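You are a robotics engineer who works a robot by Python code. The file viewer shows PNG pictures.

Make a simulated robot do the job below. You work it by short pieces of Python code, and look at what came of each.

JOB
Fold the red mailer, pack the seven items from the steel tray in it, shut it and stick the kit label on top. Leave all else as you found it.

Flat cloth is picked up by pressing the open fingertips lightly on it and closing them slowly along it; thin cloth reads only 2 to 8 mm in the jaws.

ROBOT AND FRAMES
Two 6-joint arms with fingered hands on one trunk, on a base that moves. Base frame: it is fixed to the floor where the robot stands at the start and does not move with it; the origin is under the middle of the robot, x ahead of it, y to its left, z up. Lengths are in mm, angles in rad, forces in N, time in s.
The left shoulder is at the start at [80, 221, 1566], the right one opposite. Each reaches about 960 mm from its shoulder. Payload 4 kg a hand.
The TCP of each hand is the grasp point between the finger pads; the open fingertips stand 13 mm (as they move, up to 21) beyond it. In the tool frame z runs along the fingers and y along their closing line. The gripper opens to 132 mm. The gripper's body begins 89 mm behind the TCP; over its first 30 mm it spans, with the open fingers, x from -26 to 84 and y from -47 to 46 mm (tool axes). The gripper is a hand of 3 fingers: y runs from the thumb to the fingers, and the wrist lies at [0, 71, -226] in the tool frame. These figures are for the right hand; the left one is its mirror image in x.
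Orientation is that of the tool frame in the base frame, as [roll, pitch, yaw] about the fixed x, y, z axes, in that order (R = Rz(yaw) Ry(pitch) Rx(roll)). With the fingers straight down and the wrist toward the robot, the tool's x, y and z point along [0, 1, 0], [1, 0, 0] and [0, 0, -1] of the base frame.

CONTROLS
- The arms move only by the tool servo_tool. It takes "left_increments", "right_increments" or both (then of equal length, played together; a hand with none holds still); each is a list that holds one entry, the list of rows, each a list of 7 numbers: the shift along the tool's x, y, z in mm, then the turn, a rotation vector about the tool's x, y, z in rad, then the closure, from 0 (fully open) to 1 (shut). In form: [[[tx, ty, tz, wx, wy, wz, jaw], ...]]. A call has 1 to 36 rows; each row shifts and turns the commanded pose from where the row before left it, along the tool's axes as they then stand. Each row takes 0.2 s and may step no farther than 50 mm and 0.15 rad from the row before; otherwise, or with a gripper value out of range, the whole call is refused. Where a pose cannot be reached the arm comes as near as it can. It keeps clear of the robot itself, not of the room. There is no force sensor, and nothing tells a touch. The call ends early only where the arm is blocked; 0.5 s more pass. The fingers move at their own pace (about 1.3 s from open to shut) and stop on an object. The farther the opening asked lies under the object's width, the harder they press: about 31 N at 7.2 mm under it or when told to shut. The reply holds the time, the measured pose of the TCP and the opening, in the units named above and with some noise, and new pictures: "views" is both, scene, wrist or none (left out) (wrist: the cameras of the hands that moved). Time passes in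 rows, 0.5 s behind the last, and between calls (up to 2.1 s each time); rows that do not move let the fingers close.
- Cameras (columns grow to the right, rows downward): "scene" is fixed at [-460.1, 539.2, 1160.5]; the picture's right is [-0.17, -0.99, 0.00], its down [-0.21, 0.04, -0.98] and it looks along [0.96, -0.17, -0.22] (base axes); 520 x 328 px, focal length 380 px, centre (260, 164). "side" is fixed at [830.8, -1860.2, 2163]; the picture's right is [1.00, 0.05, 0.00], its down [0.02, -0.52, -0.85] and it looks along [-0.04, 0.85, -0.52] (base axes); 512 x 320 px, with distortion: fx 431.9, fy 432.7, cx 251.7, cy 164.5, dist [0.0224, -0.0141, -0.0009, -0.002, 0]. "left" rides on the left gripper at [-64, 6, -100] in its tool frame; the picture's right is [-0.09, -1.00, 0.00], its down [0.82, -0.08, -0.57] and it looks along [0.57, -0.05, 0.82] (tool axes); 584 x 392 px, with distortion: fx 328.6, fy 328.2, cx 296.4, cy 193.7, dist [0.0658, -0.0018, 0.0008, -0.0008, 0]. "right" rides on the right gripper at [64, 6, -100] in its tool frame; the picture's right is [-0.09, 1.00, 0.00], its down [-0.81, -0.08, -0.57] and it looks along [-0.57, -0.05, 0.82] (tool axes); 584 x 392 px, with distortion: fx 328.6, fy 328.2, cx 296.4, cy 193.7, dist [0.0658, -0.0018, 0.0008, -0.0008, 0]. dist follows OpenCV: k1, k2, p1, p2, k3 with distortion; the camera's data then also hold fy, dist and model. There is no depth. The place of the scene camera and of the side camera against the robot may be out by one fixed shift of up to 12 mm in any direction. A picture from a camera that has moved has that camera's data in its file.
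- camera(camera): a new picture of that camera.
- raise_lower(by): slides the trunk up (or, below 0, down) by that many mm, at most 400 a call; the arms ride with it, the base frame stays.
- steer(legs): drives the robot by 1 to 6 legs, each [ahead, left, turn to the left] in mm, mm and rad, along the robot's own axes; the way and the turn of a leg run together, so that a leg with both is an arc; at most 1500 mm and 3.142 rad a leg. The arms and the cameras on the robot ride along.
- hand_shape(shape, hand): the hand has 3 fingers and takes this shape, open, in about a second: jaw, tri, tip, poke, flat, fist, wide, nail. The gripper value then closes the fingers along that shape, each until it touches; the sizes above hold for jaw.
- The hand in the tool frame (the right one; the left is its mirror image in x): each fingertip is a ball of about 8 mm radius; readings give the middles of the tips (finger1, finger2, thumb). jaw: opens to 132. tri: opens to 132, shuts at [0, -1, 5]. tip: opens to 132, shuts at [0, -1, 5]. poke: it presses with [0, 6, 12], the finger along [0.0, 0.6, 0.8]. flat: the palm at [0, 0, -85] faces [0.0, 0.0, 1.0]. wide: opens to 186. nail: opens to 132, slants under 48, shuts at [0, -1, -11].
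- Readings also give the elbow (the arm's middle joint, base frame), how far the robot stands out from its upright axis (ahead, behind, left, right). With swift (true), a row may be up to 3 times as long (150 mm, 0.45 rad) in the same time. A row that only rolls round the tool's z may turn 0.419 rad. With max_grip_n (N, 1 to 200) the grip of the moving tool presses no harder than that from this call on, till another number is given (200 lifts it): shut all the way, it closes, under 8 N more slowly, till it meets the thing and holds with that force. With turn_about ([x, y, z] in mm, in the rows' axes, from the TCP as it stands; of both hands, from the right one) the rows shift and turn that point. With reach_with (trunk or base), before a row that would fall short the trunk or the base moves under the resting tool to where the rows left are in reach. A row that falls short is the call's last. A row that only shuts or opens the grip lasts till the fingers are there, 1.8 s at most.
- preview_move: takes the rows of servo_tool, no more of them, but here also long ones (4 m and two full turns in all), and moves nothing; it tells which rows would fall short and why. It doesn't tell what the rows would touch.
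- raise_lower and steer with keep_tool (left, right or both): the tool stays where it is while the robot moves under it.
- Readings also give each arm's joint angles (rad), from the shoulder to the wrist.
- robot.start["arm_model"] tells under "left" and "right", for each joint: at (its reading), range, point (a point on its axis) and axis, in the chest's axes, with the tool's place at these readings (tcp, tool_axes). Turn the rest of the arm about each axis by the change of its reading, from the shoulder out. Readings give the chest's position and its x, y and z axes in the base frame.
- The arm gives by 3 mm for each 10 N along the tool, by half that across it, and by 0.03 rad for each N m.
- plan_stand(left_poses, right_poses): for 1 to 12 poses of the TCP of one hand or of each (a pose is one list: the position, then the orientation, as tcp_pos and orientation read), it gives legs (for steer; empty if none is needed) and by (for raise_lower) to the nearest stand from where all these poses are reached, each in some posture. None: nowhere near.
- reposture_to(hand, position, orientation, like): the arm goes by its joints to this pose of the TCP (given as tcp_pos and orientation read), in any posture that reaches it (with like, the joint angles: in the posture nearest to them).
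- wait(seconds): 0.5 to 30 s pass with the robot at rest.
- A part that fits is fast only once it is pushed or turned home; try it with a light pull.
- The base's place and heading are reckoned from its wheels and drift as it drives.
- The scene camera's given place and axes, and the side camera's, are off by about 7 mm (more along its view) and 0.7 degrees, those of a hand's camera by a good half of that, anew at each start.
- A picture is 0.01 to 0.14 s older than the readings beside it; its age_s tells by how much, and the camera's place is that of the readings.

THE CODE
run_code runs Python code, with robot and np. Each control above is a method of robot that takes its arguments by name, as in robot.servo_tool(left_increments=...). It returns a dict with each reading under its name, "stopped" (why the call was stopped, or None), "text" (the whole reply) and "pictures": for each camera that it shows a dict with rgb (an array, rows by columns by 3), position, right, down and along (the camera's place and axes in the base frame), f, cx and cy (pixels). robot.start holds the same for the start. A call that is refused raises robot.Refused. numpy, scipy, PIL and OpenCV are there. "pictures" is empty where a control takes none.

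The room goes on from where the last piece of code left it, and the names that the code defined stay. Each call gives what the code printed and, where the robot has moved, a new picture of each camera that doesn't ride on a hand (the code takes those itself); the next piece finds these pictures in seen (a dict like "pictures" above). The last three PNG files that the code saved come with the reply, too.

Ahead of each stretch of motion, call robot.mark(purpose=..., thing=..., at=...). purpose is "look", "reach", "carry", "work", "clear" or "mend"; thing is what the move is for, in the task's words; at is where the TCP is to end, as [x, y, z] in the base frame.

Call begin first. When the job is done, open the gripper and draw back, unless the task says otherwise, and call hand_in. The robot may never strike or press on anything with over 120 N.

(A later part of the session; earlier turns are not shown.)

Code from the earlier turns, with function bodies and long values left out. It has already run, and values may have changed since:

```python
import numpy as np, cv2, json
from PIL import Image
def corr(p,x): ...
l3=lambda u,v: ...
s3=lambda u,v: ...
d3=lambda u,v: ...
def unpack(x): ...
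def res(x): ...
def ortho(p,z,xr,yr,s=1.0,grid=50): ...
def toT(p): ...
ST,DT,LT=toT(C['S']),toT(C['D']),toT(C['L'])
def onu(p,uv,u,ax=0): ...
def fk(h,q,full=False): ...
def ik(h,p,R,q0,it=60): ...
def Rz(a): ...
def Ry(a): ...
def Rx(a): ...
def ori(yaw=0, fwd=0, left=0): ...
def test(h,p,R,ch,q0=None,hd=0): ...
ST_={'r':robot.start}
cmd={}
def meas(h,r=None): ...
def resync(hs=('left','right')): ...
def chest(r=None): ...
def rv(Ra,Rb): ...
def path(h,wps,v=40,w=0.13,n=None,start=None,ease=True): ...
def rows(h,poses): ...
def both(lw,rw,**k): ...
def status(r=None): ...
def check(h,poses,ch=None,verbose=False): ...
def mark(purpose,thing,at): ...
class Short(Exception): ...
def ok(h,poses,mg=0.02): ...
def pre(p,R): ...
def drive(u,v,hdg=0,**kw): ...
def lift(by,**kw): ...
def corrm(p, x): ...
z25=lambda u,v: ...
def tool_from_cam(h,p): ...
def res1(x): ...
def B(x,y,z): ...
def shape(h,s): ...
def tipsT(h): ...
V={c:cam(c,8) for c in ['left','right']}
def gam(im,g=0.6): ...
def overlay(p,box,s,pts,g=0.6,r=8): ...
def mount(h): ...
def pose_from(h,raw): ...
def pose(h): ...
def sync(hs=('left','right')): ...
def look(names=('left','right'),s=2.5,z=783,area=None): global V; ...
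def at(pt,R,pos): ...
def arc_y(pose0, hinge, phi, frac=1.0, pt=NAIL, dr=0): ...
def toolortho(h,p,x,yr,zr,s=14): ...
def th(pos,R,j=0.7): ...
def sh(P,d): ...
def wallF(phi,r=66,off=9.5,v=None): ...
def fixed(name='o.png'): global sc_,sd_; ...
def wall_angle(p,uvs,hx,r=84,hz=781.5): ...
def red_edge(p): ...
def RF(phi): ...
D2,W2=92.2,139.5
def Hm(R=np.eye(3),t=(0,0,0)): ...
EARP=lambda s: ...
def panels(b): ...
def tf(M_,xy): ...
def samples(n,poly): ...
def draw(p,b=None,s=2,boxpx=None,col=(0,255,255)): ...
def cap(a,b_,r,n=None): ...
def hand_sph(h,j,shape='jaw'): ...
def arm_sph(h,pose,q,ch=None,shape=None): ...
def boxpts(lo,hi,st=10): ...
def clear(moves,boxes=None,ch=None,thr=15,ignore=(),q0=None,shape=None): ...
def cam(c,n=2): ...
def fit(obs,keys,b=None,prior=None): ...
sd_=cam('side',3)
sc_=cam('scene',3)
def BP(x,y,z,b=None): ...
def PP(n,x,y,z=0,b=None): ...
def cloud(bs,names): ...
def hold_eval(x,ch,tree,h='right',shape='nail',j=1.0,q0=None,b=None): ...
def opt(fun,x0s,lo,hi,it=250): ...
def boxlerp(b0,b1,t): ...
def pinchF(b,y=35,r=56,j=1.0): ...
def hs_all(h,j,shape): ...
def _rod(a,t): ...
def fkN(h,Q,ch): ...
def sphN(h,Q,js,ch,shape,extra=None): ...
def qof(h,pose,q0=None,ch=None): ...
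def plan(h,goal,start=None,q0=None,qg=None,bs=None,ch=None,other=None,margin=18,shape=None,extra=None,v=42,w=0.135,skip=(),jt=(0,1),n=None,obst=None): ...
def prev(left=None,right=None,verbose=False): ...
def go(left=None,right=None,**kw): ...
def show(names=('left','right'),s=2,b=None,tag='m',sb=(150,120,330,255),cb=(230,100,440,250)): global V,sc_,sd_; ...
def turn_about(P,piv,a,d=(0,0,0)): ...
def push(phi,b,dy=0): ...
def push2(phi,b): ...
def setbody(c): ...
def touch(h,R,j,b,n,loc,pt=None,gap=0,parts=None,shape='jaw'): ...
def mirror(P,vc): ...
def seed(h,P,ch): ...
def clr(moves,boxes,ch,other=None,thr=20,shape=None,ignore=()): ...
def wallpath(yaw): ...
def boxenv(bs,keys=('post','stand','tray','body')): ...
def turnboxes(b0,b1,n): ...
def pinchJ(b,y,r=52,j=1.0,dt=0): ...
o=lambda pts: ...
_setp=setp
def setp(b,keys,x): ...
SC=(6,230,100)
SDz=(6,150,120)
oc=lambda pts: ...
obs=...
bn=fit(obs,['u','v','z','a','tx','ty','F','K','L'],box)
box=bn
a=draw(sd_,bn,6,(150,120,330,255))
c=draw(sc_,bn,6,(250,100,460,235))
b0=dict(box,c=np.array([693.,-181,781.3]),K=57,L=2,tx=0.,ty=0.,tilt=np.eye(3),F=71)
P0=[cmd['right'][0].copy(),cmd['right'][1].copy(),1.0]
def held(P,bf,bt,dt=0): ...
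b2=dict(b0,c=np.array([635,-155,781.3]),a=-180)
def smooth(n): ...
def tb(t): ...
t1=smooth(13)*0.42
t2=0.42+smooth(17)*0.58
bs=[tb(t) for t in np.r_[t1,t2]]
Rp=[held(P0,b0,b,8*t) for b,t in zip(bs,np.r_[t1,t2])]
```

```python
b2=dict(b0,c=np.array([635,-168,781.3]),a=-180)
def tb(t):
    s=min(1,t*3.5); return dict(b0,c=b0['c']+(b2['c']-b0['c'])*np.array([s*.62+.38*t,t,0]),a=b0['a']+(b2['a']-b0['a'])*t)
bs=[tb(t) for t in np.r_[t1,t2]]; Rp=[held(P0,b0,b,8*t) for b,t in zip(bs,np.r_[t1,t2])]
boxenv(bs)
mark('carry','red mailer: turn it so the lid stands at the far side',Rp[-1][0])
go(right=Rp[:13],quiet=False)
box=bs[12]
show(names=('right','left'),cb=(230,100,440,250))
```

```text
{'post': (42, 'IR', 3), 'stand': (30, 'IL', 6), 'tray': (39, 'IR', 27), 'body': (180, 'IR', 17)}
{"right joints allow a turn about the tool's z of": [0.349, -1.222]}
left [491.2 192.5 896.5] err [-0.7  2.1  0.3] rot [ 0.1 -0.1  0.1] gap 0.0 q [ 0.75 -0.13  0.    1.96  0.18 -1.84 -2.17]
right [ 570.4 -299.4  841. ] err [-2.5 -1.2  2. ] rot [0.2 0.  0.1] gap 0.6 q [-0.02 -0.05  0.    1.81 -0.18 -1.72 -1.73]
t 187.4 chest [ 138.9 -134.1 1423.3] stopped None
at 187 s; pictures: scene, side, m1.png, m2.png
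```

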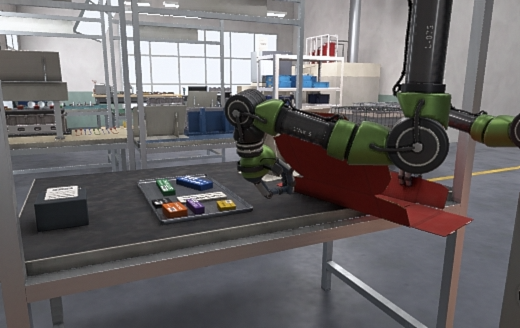

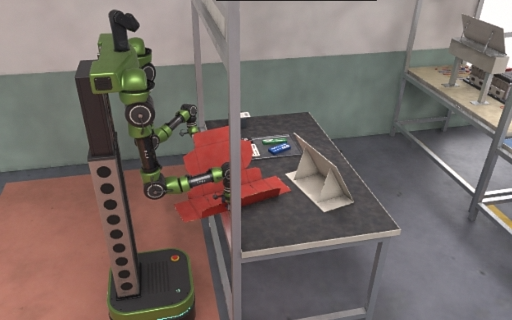

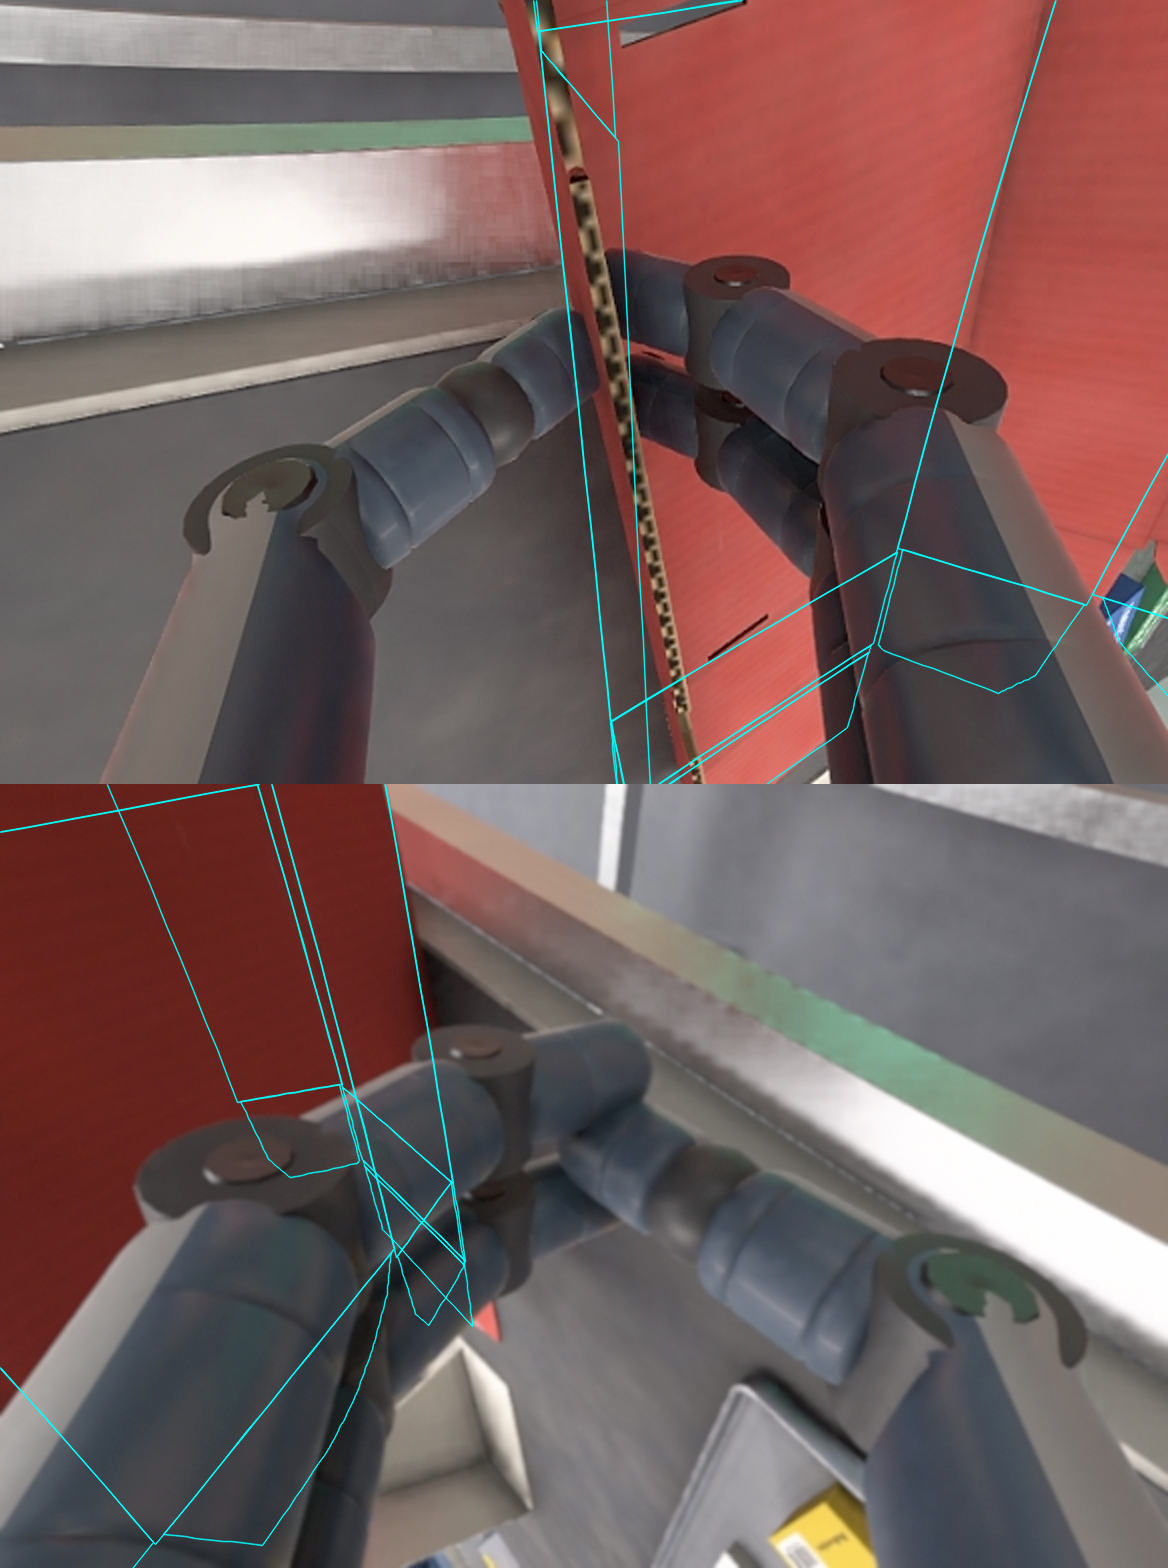

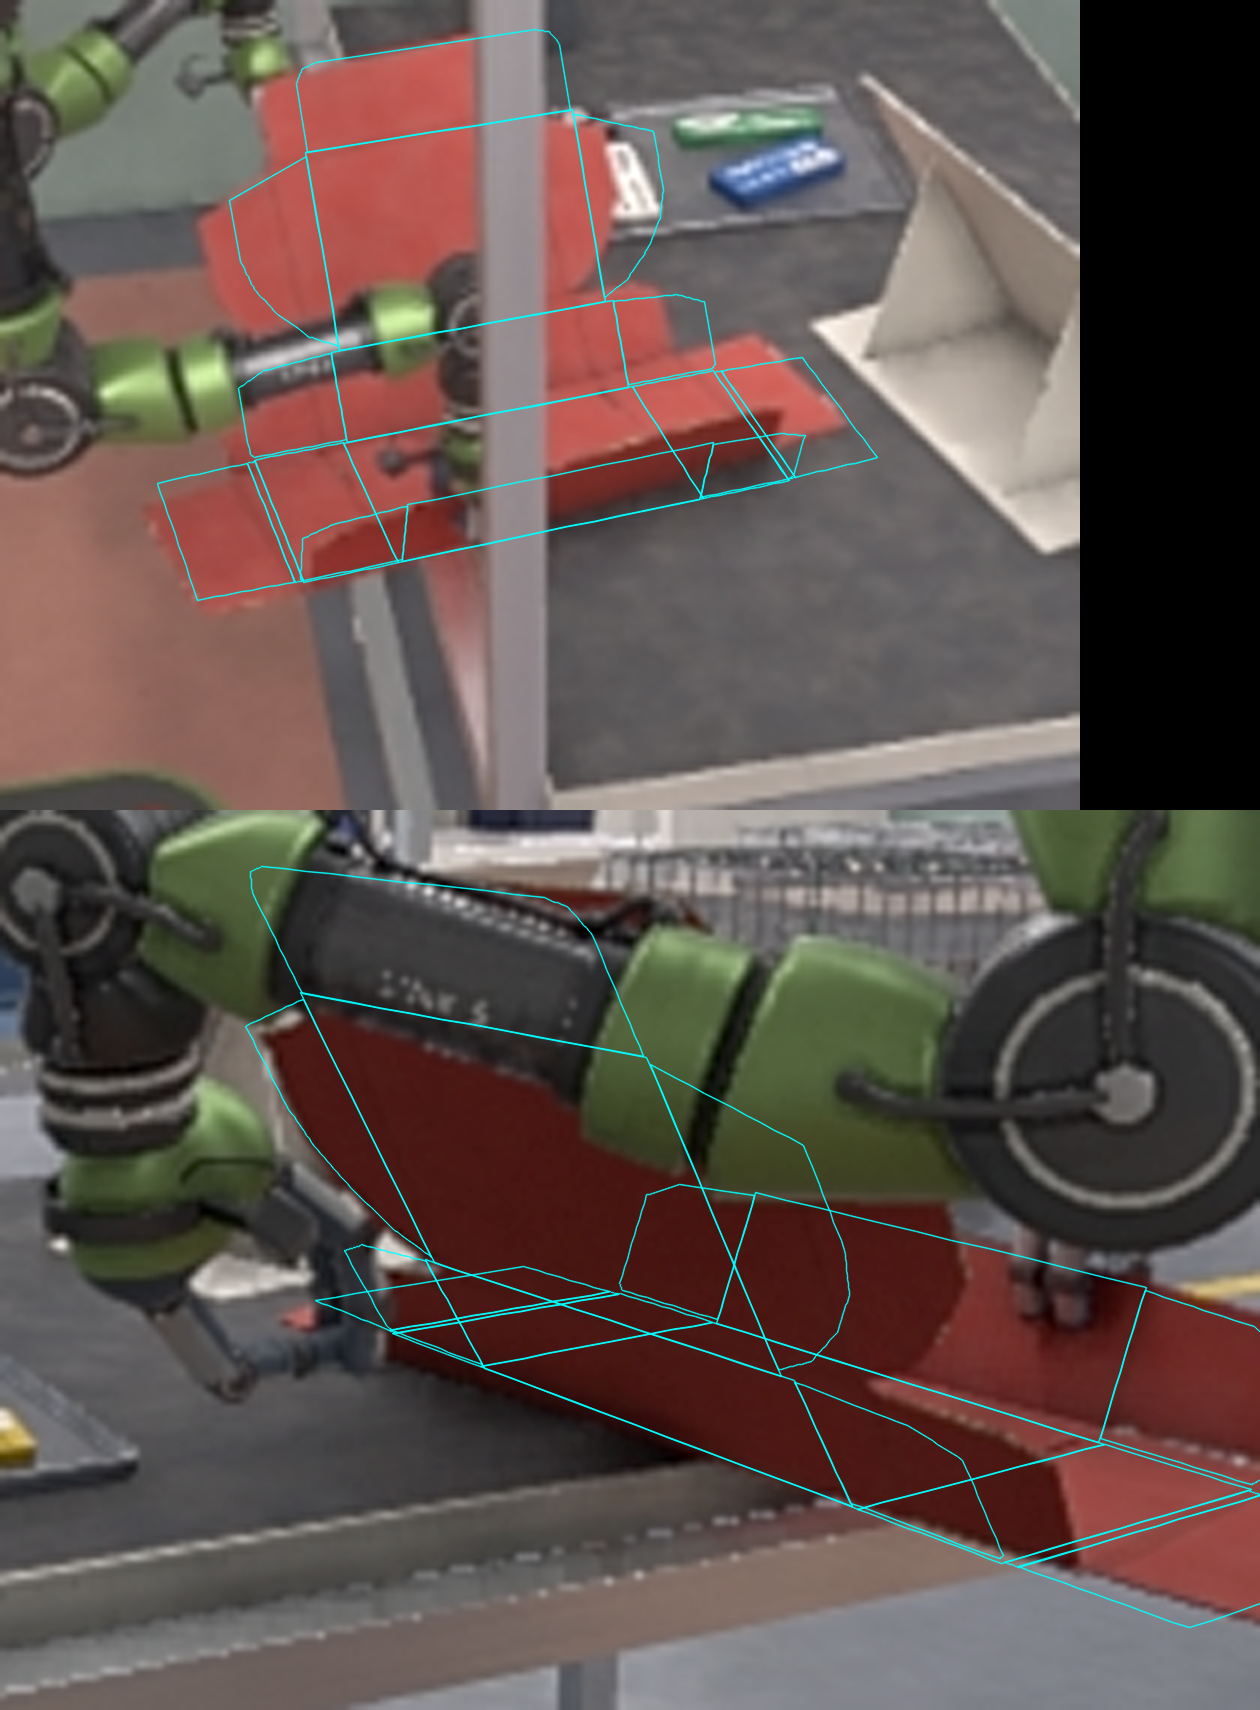

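```python
go(right=Rp[13:],quiet=False)
box=bs[-1]
show(names=('right','left'),cb=(230,100,440,250))
```

```text
{"right joints allow a turn about the tool's z of": [1.92, -0.524]}
left [491.2 193.  896.3] err [-0.7  2.6  0.1] rot [ 0.  -0.1  0.1] gap 0.0 q [ 0.75 -0.13  0.    1.96  0.18 -1.84 -2.17]
right [520.5 -80.6 838.5] err [-1.8 -2.3 -0.3] rot [-0.2  0.   0. ] gap 0.6 q [-0.86 -0.05  0.    1.79  0.08 -1.81  0.85]
t 191.3 chest [ 138.4 -133.5 1423.3] stopped None
at 191 s; pictures: scene, side, m1.png, m2.png
```

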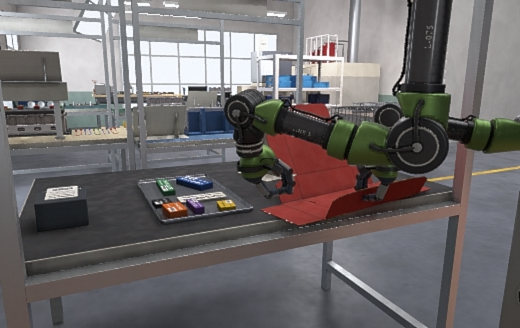

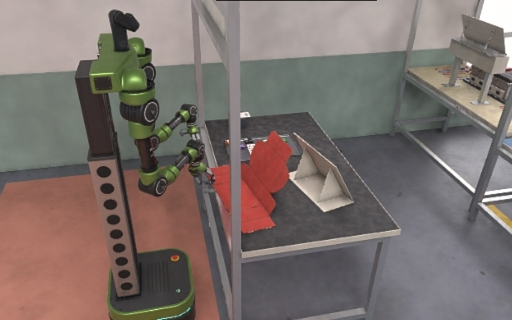

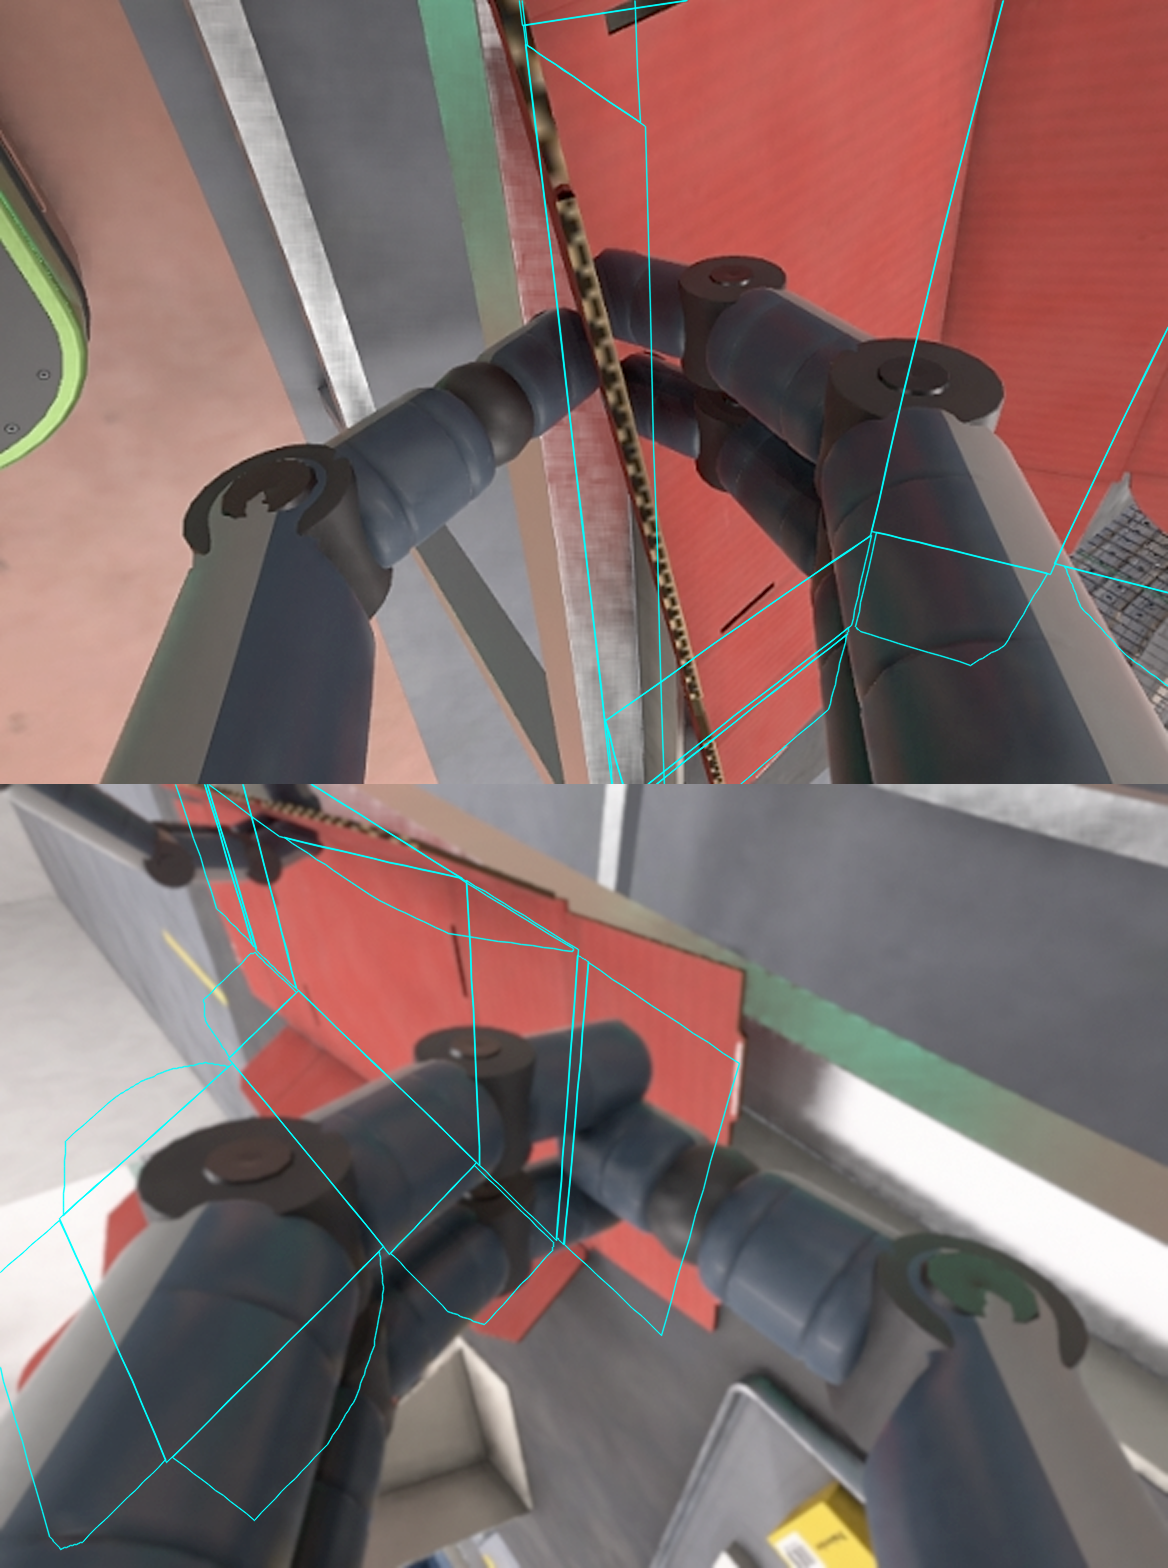

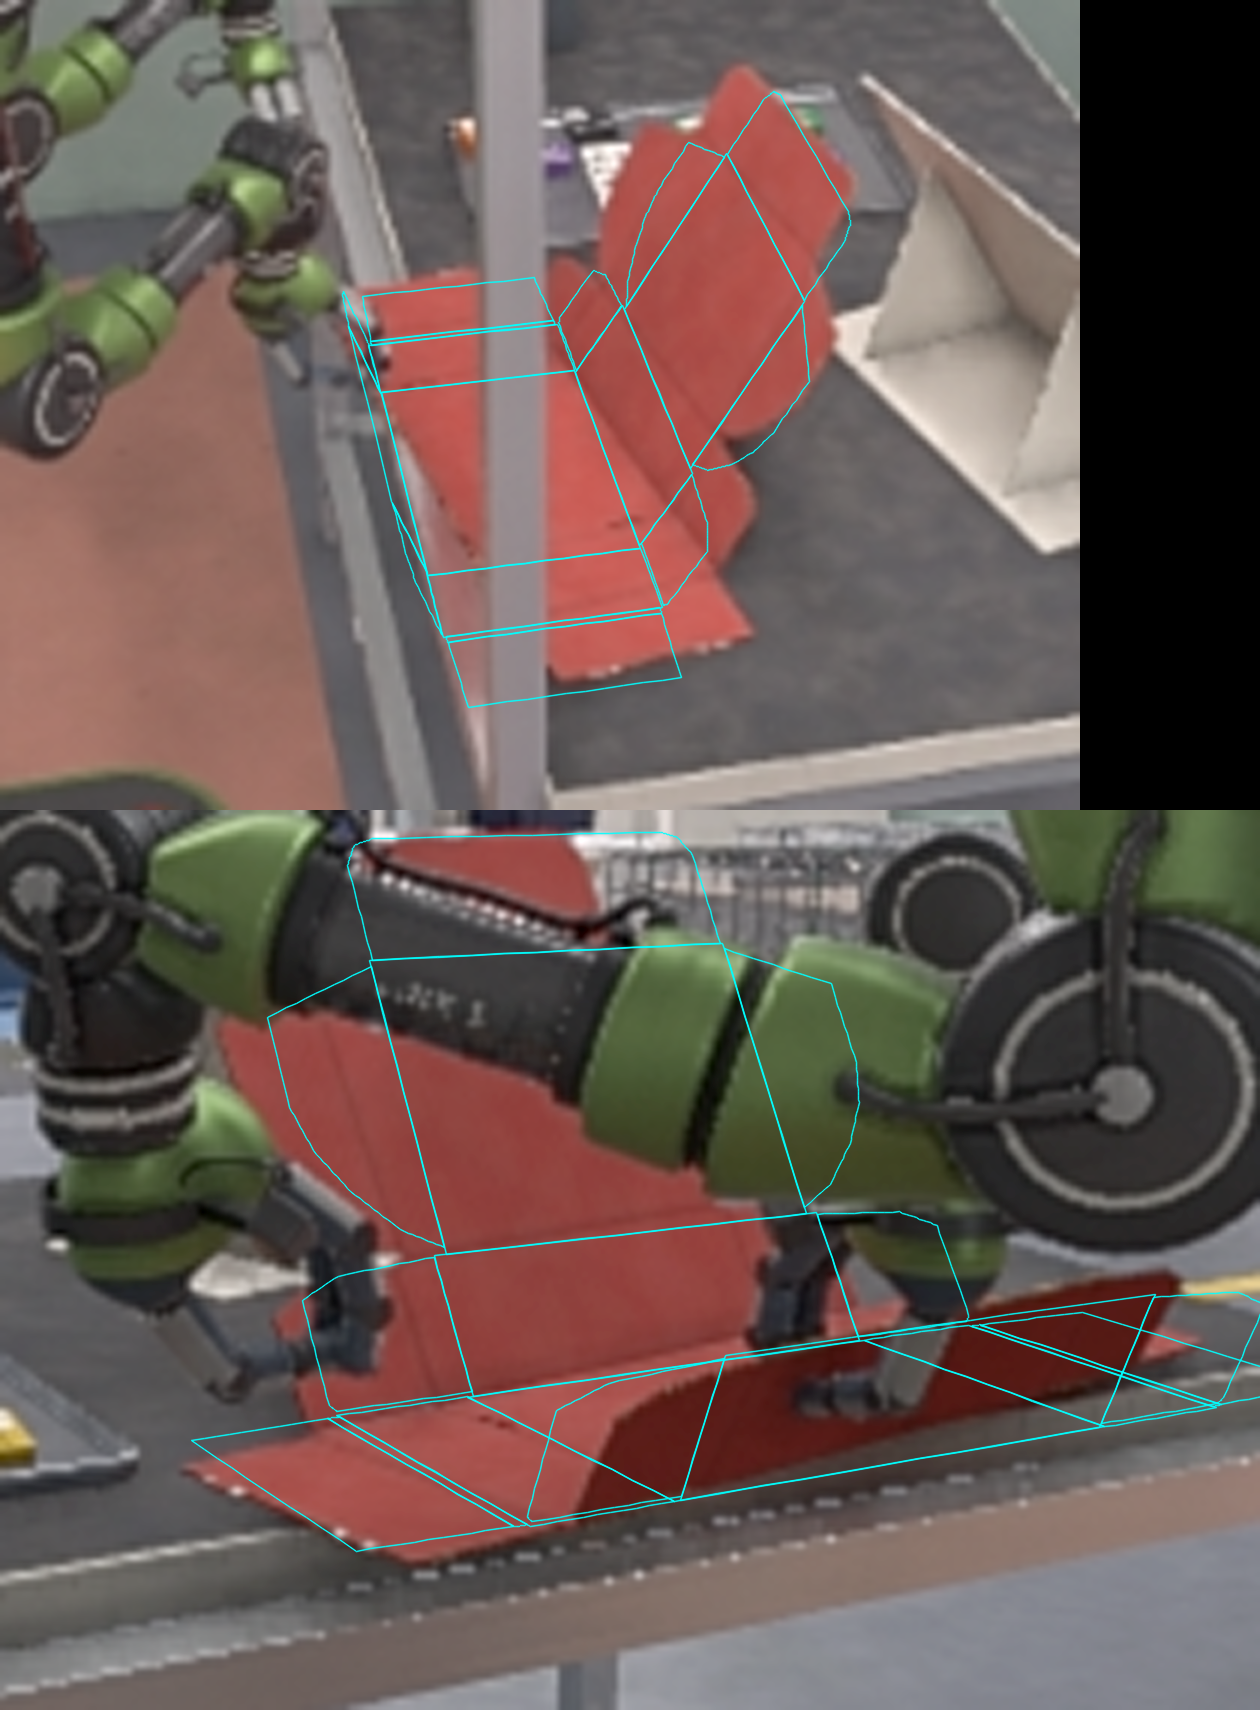

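```python
obs=[(V['left'],2,'IR',[(82,86.5,1)],o([(745,970)])),(V['left'],2,'IR',[(82,-86.5,1)],o([(716,1331)])),(V['left'],2,'base',[(67,-132.8,1)],o([(453,927)])),(V['left'],2,'base',[(31,-132.8,1)],o([(466,996)])),
 (V['right'],2,'base',[(67,132.8,1)],[(722,630)]),(V['right'],2,'base',[(31,132.8,1)],[(773,585)]),(V['right'],2,'base',[(-D2,-100,1),(-D2,100,1)],[(993,20),(945,330)]),(V['right'],2,'F',[(84,-100,0),(84,100,0)],[(570,220),(683,660)]),
 (V['right'],2,'K',[(83,-100,1),(83,100,1)],[(1135,440),(1160,380)]),(V['left'],2,'KR',[(88.5,66*np.sign(panels(box)['KR'][1][:,1].mean()),1)],o([(521,1341)]))]
bn=fit(obs,['u','v','z','a','tx','ty','F','K'],box)
Image.fromarray(np.vstack([draw(V[c],bn,2) for c in ('left','right')])).save('m1.png')
a=ortho(V['left'],780.5,(480,800),(60,360),2.0); c=ortho(LT,780.5,(480,800),(60,360),2.0)
Image.fromarray(np.hstack([gam(a,.7),gam(c,.7)])).save('m2.png')
```

```text
{'u': 652.0, 'v': -150.3, 'z': 783.0, 'a': -169.9, 'tx': -0.4, 'ty': -2.7, 'F': 61.8, 'K': 62.1} rms px 0.49
at 191 s; pictures: m1.png, m2.png
```

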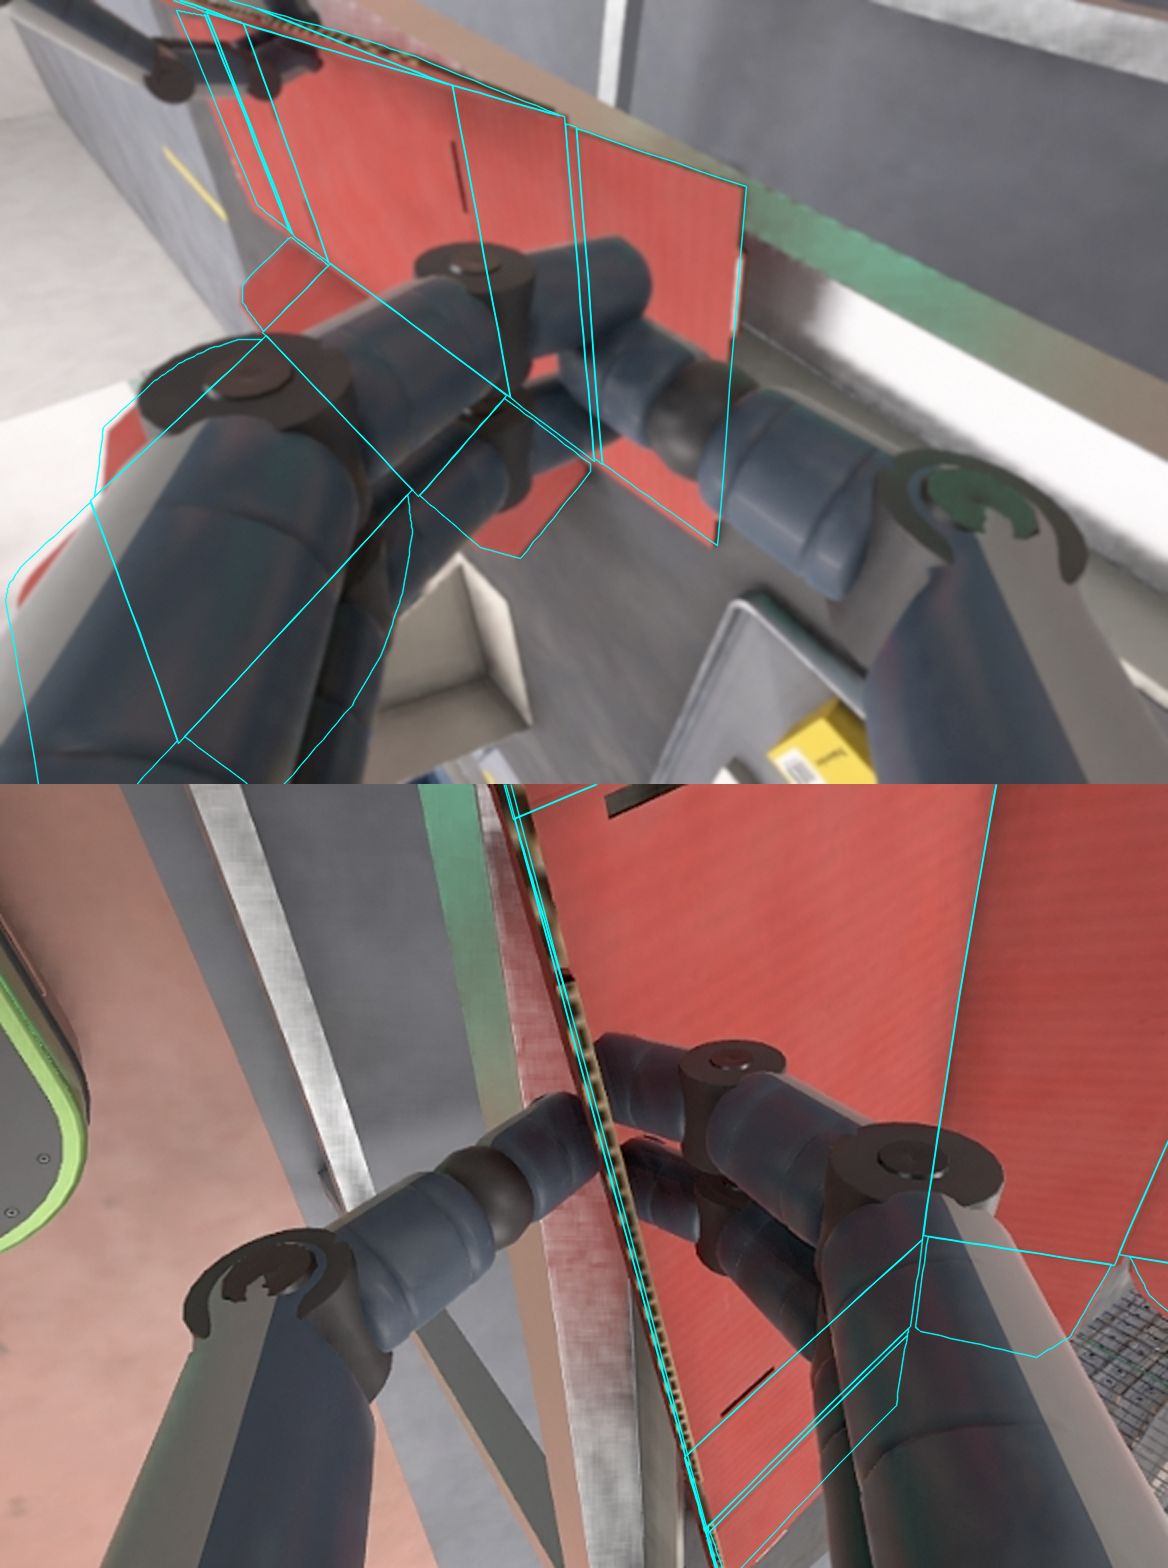

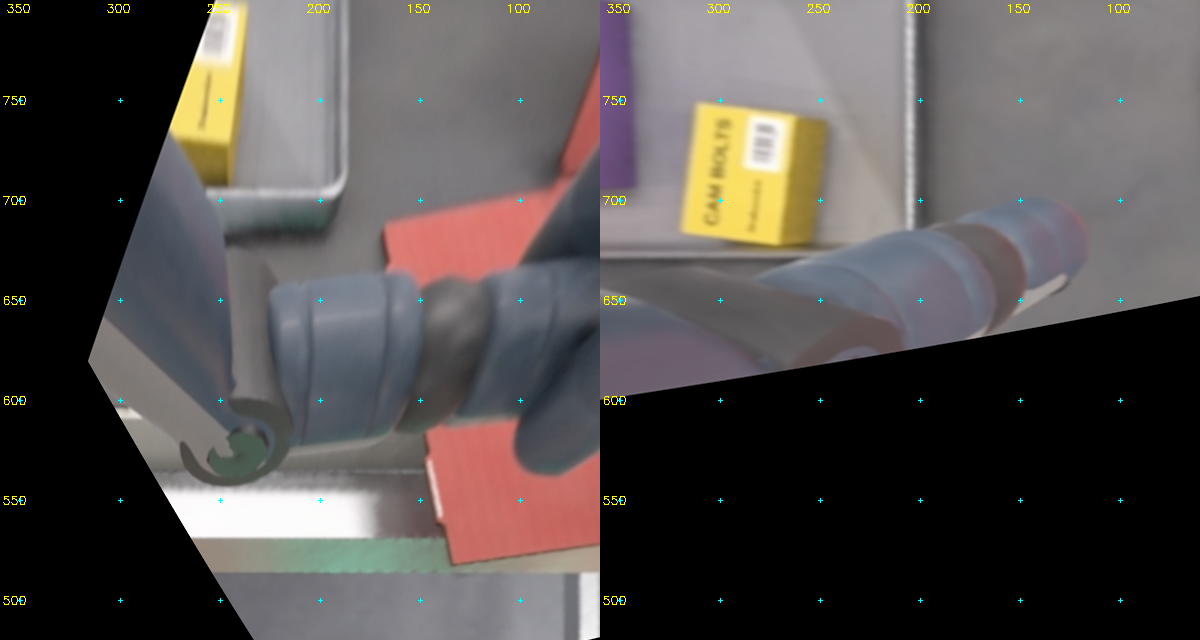

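```python
box=bn; UE=594.5
Pc=[cmd['right'][0].copy(),cmd['right'][1].copy(),1.0]
bf=dict(bn,c=np.array([652,-150.3,781.3])); bt=dict(bf,c=np.array([643,-156,778.5]),a=-180.5)
Pe=held(Pc,bf,bt,-5)
Rp=path('right',[held(Pc,bf,dict(bf,c=(bf['c']+bt['c'])/2,a=-175.2),-2),Pe],v=12,w=0.06)
b2=dict(bn,c=np.array([643,-156,781.3]),a=-180,tx=0.,ty=0.,tilt=np.eye(3),F=66,K=62,L=0)
RHO=ori(90,0,20)
def lowest(h,R,j,shape='jaw'):
    S=np.vstack([v for k,v in hand_sph(h,j,shape).items()]); W=S[:,:3]@R.T; i=np.argmin(W[:,2]-S[:,3]); return W[i]-[0,0,S[i,3]]
PH=np.array([b2['c'][0]+5,b2['c'][1]-55,782.0])-lowest('right',RHO,1.0); print(PH)
up=Pe[0]-Pe[1][:,2]*52
Rq=[[Pe[0],Pe[1],0.8]]+path('right',[(up,None,0.75),([580,-150,900],ori(45,12,8),0.95),(PH+[-6,2,55],ori(85,1,18),1.0),(PH+[0,0,8],RHO,1.0)],start=[Pe[0],Pe[1],0.8],v=35)
print(len(Rp),len(Rq))
clear(dict(right=Rq),[b2],thr=25)
print(prev(right=Rp+Rq))
```

```text
[ 648.   -204.72  798.11]
5 18
r.thtip-base 9@17 | r.thtip-F 10@0 | r.f2tip-F 13@1 | r.f1tip-base 15@17 | r.f2tip-base 15@17 | r.f1tip-F 16@1 | r.th-base 20@17 | r.th-table 20@17 | r.th-F 22@0 | r.f2-F 23@0
{'right': ('miss 109.8 margin 0.00', [-0.31, 0.2, 0.0, 1.41, -0.33, -1.72, -1.3])}
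right hand would fall short: row 10, 11, 12, 13, 14, 15, 16 (row 10: joint 5 at its end (1 is at the shoulder); short by 11.0 mm and 0.122 rad; another posture of the arm reaches the last pose; with reach_with the robot looks for a place from which the rows are in reach)
False
at 191 s; pictures: scene, side
```

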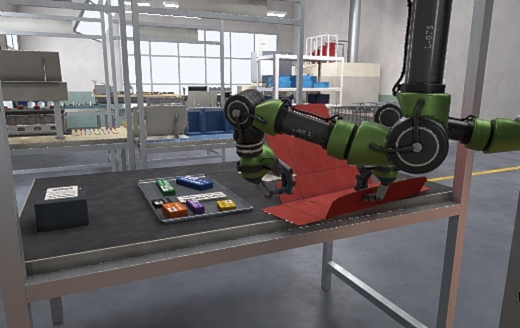

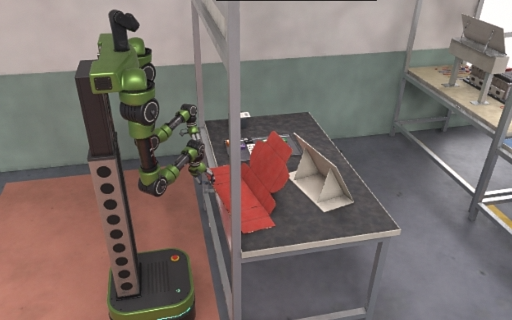

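```python
up=Pe[0]-Pe[1][:,2]*44
Rq=[[Pe[0],Pe[1],0.8]]+path('right',[(up,ori(0,37,0),0.75),([545,-120,884],ori(35,38,6),0.85),([600,-170,872],ori(70,24,14),1.0),(PH+[-8,4,40],ori(88,6,19),1.0),(PH+[0,0,8],RHO,1.0)],start=[Pe[0],Pe[1],0.8],v=35)
print(len(Rp),len(Rq))
clear(dict(right=Rq),[b2],thr=25)
print(prev(right=Rp+Rq))
```

```text
5 17
r.thtip-F 0@5 | r.th-F 8@6 | r.thtip-base 9@16 | r.f2tip-F 14@1 | r.f1tip-base 15@16 | r.f2tip-base 15@16 | r.f1tip-F 16@1 | r.th-base 20@16 | r.th-table 20@16 | r.f2-F 23@0
{'right': ('miss 0.0 margin 0.02', [-0.31, 0.2, 0.0, 1.41, -0.33, -1.72, -1.3])}
True
at 191 s; pictures: scene, side
```

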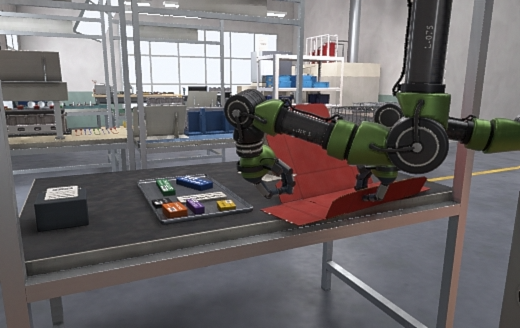

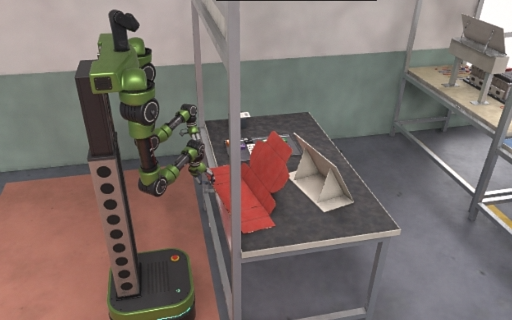

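```python
mark('carry','red mailer: square it at the table edge',Pe[0])
go(right=Rp,quiet=False)
box=dict(b2,F=64)
show(names=('left','right'))
```

```text
{"right joints allow a turn about the tool's z of": [1.745, -0.349]}
left [491.1 193.1 896.3] err [-0.8  2.6  0.1] rot [ 0.  -0.1  0.1] gap 0.0 q [ 0.75 -0.13  0.    1.96  0.18 -1.84 -2.17]
right [527.1 -63.8 837.9] err [-1.9 -2.4  1.7] rot [-0.1  0.   0.1] gap 0.6 q [-0.85  0.04  0.    1.69  0.17 -1.83  1.04]
t 193.4 chest [ 138.5 -133.4 1423.3] stopped None
at 193 s; pictures: scene, side, m1.png, m2.png
```

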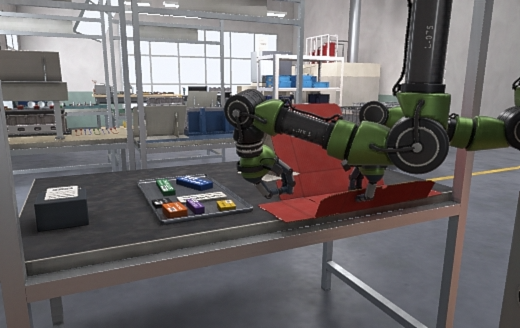

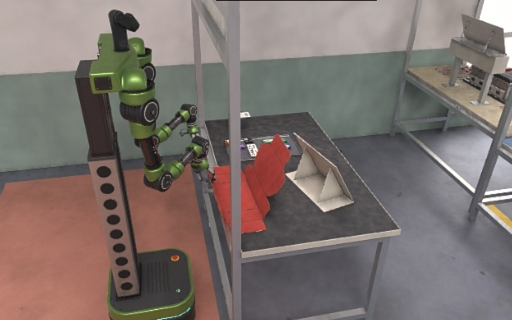

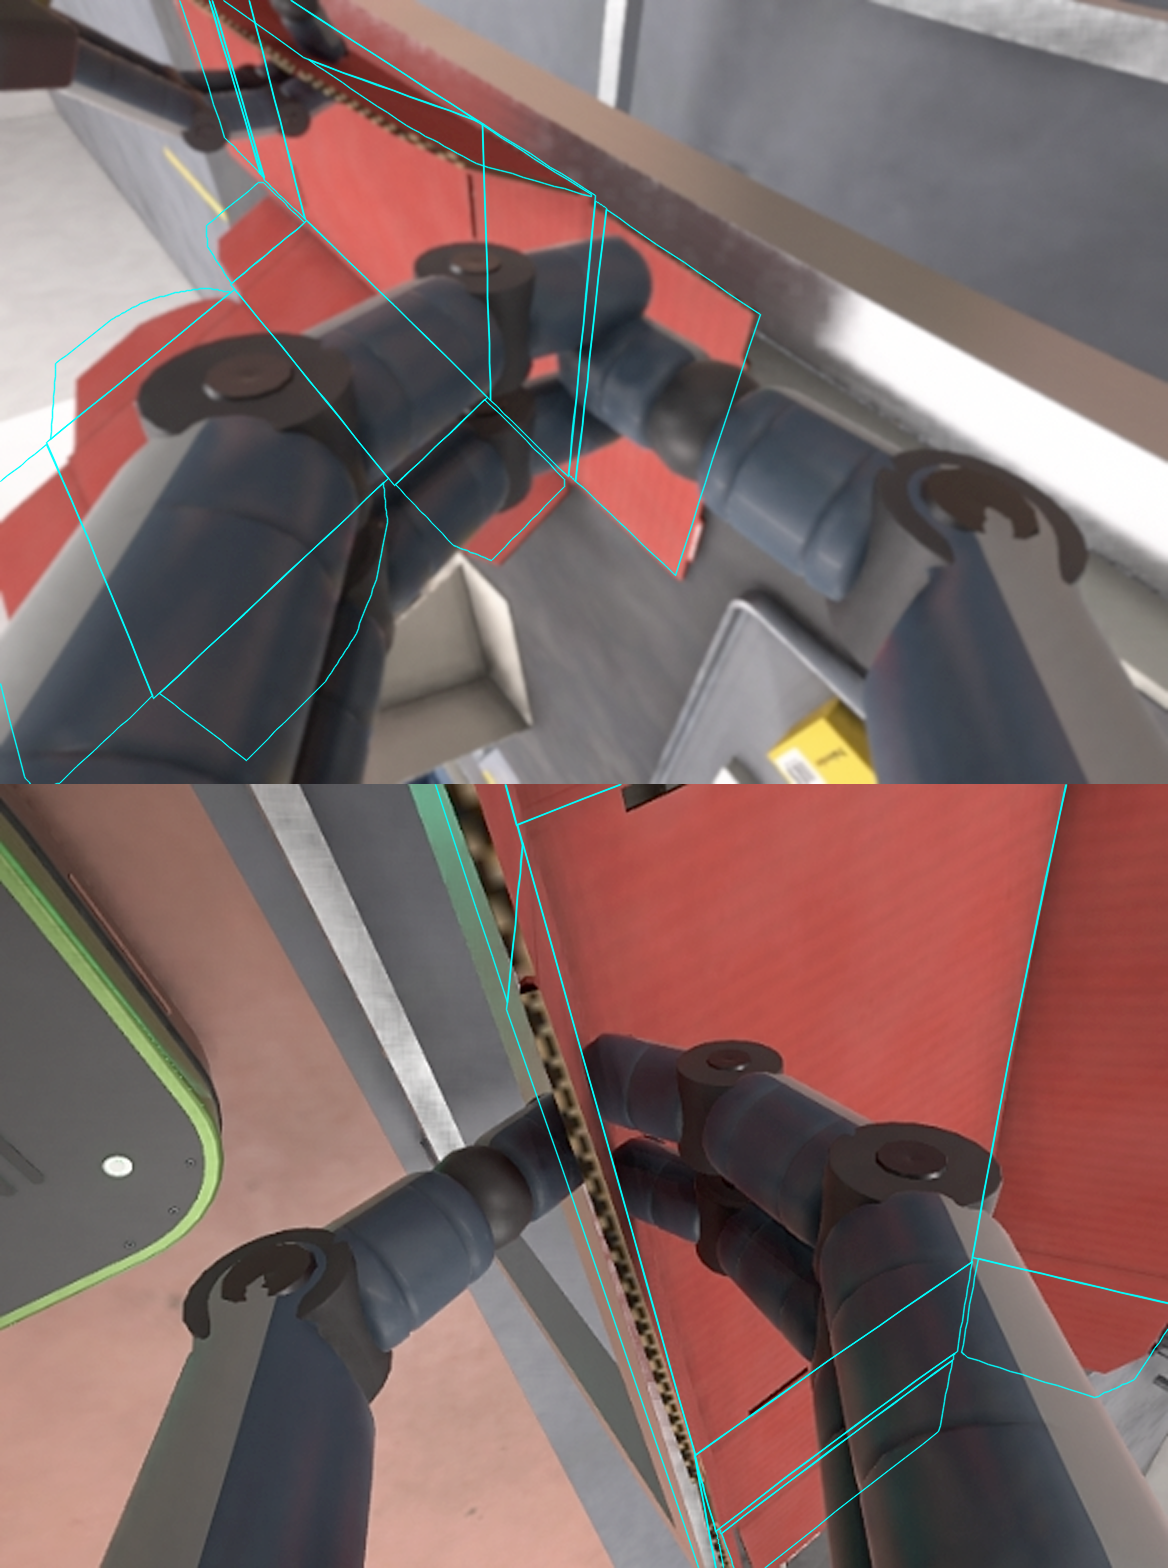

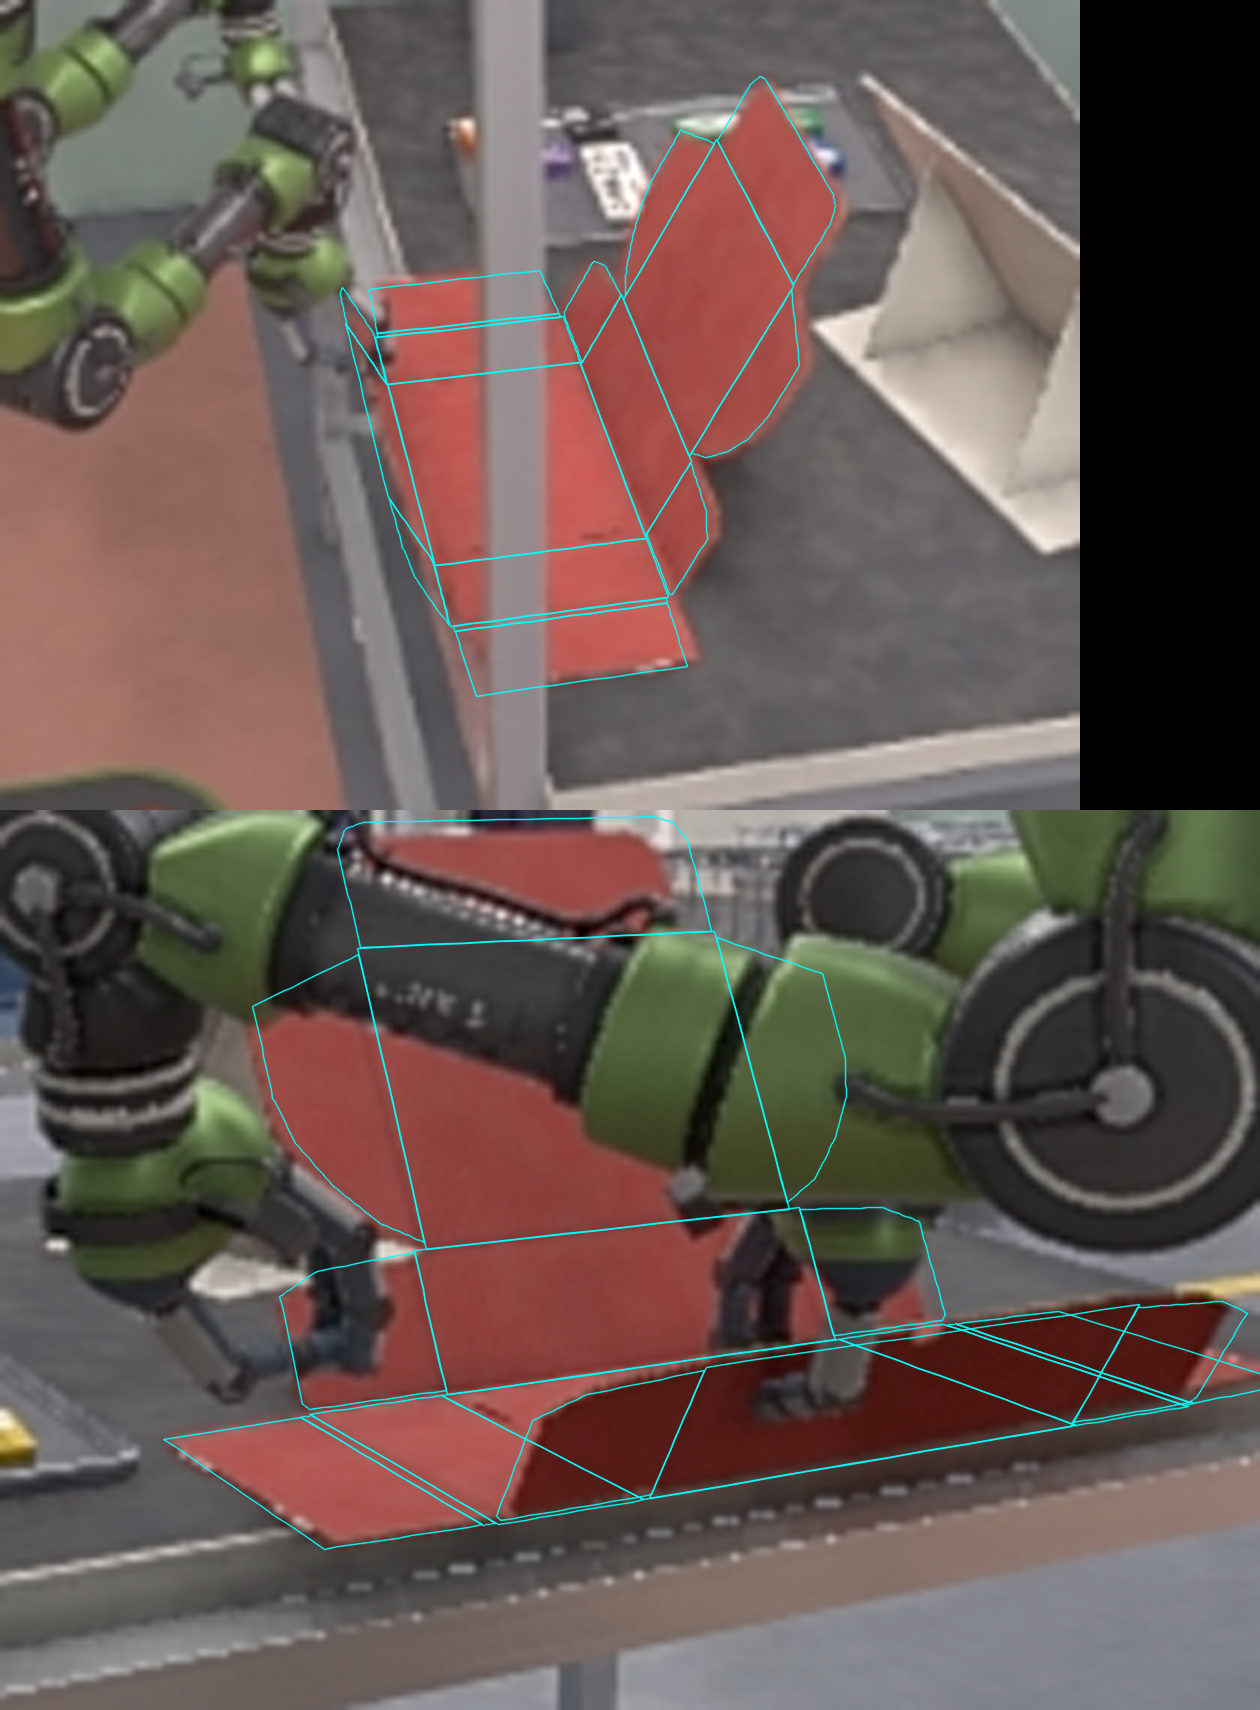

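```python
b2=dict(b2,c=np.array([644.5,-156.5,781.3]),a=-178.8,F=66,K=60); box=b2
PH=np.array([b2['c'][0]+5,b2['c'][1]-55,782.0])-lowest('right',RHO,1.0)
up=Pe[0]+Rz(0)@np.array([-22,0,54])
Rq=[[Pe[0],Pe[1],0.82]]+path('right',[(up,ori(0,41,0),0.78),([545,-112,897],ori(35,42,6),0.9),([600,-168,878],ori(70,26,14),1.0),(PH+[-8,4,40],ori(88,6,19),1.0),(PH+[0,0,5],RHO,1.0)],start=[Pe[0],Pe[1],0.82],v=35)
Rq+=[[PH+[0,0,-3],RHO,1.0],[PH+[0,0,-9],RHO,1.0]]
def earpose(h,b,nm,t,R,r=62,hz=40,gap=0):
    bb=dict(b,**{nm:t}); ysg=np.sign(panels(b)[nm][1][:,1].mean()); return touch(h,R,1.0,bb,nm,(r,ysg*hz),gap=gap)
E0=earpose('left',b2,'FR',0,ori(-90,24,-42),gap=16)
Lq=path('left',[(E0[0]+[-12,50,30],ori(-90,20,-44),1.0),E0],n=len(Rq)-6)
Lq=[cmd['left']]*6+Lq
clear(dict(right=Rq,left=Lq),[b2],thr=25)
print(prev(right=Rq,left=Lq))
```

```text
l.elbow-body -24@14 | r.thtip-base -5@19 | r.f1tip-base -2@19 | r.f2tip-base -2@19 | r.th-base 3@19 | r.th-table 3@19 | l.upper-body 8@14 | r.thtip-F 8@0 | l.fore-body 11@14 | r.f2tip-F 13@0 | l.f2-FR 17@19 | r.f1tip-F 17@0 | r.f1-base 17@19 | r.f2-base 17@19 | r.f2-table 18@19 | r.f1-table 18@19 | r.th-F 20@0 | l.f2tip-FR 21@19 | r.f2-F 22@0
{'right': ('miss 0.0 margin 0.03', [-0.31, 0.21, 0.0, 1.35, -0.33, -1.67, -1.28]), 'left': ('miss 0.0 margin 0.17', [0.21, -0.51, 0.0, 1.97, 0.06, -1.16, -1.52])}
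left hand would fall short: row 14, 15, 16, 17, 18, 19, 20 (row 14: the arm would meet the robot's body; short by 3.0 mm and 0.0 rad; another posture of the arm reaches the last pose; with reach_with the robot looks for a place from which the rows are in reach)
False
at 193 s; pictures: scene, side
```

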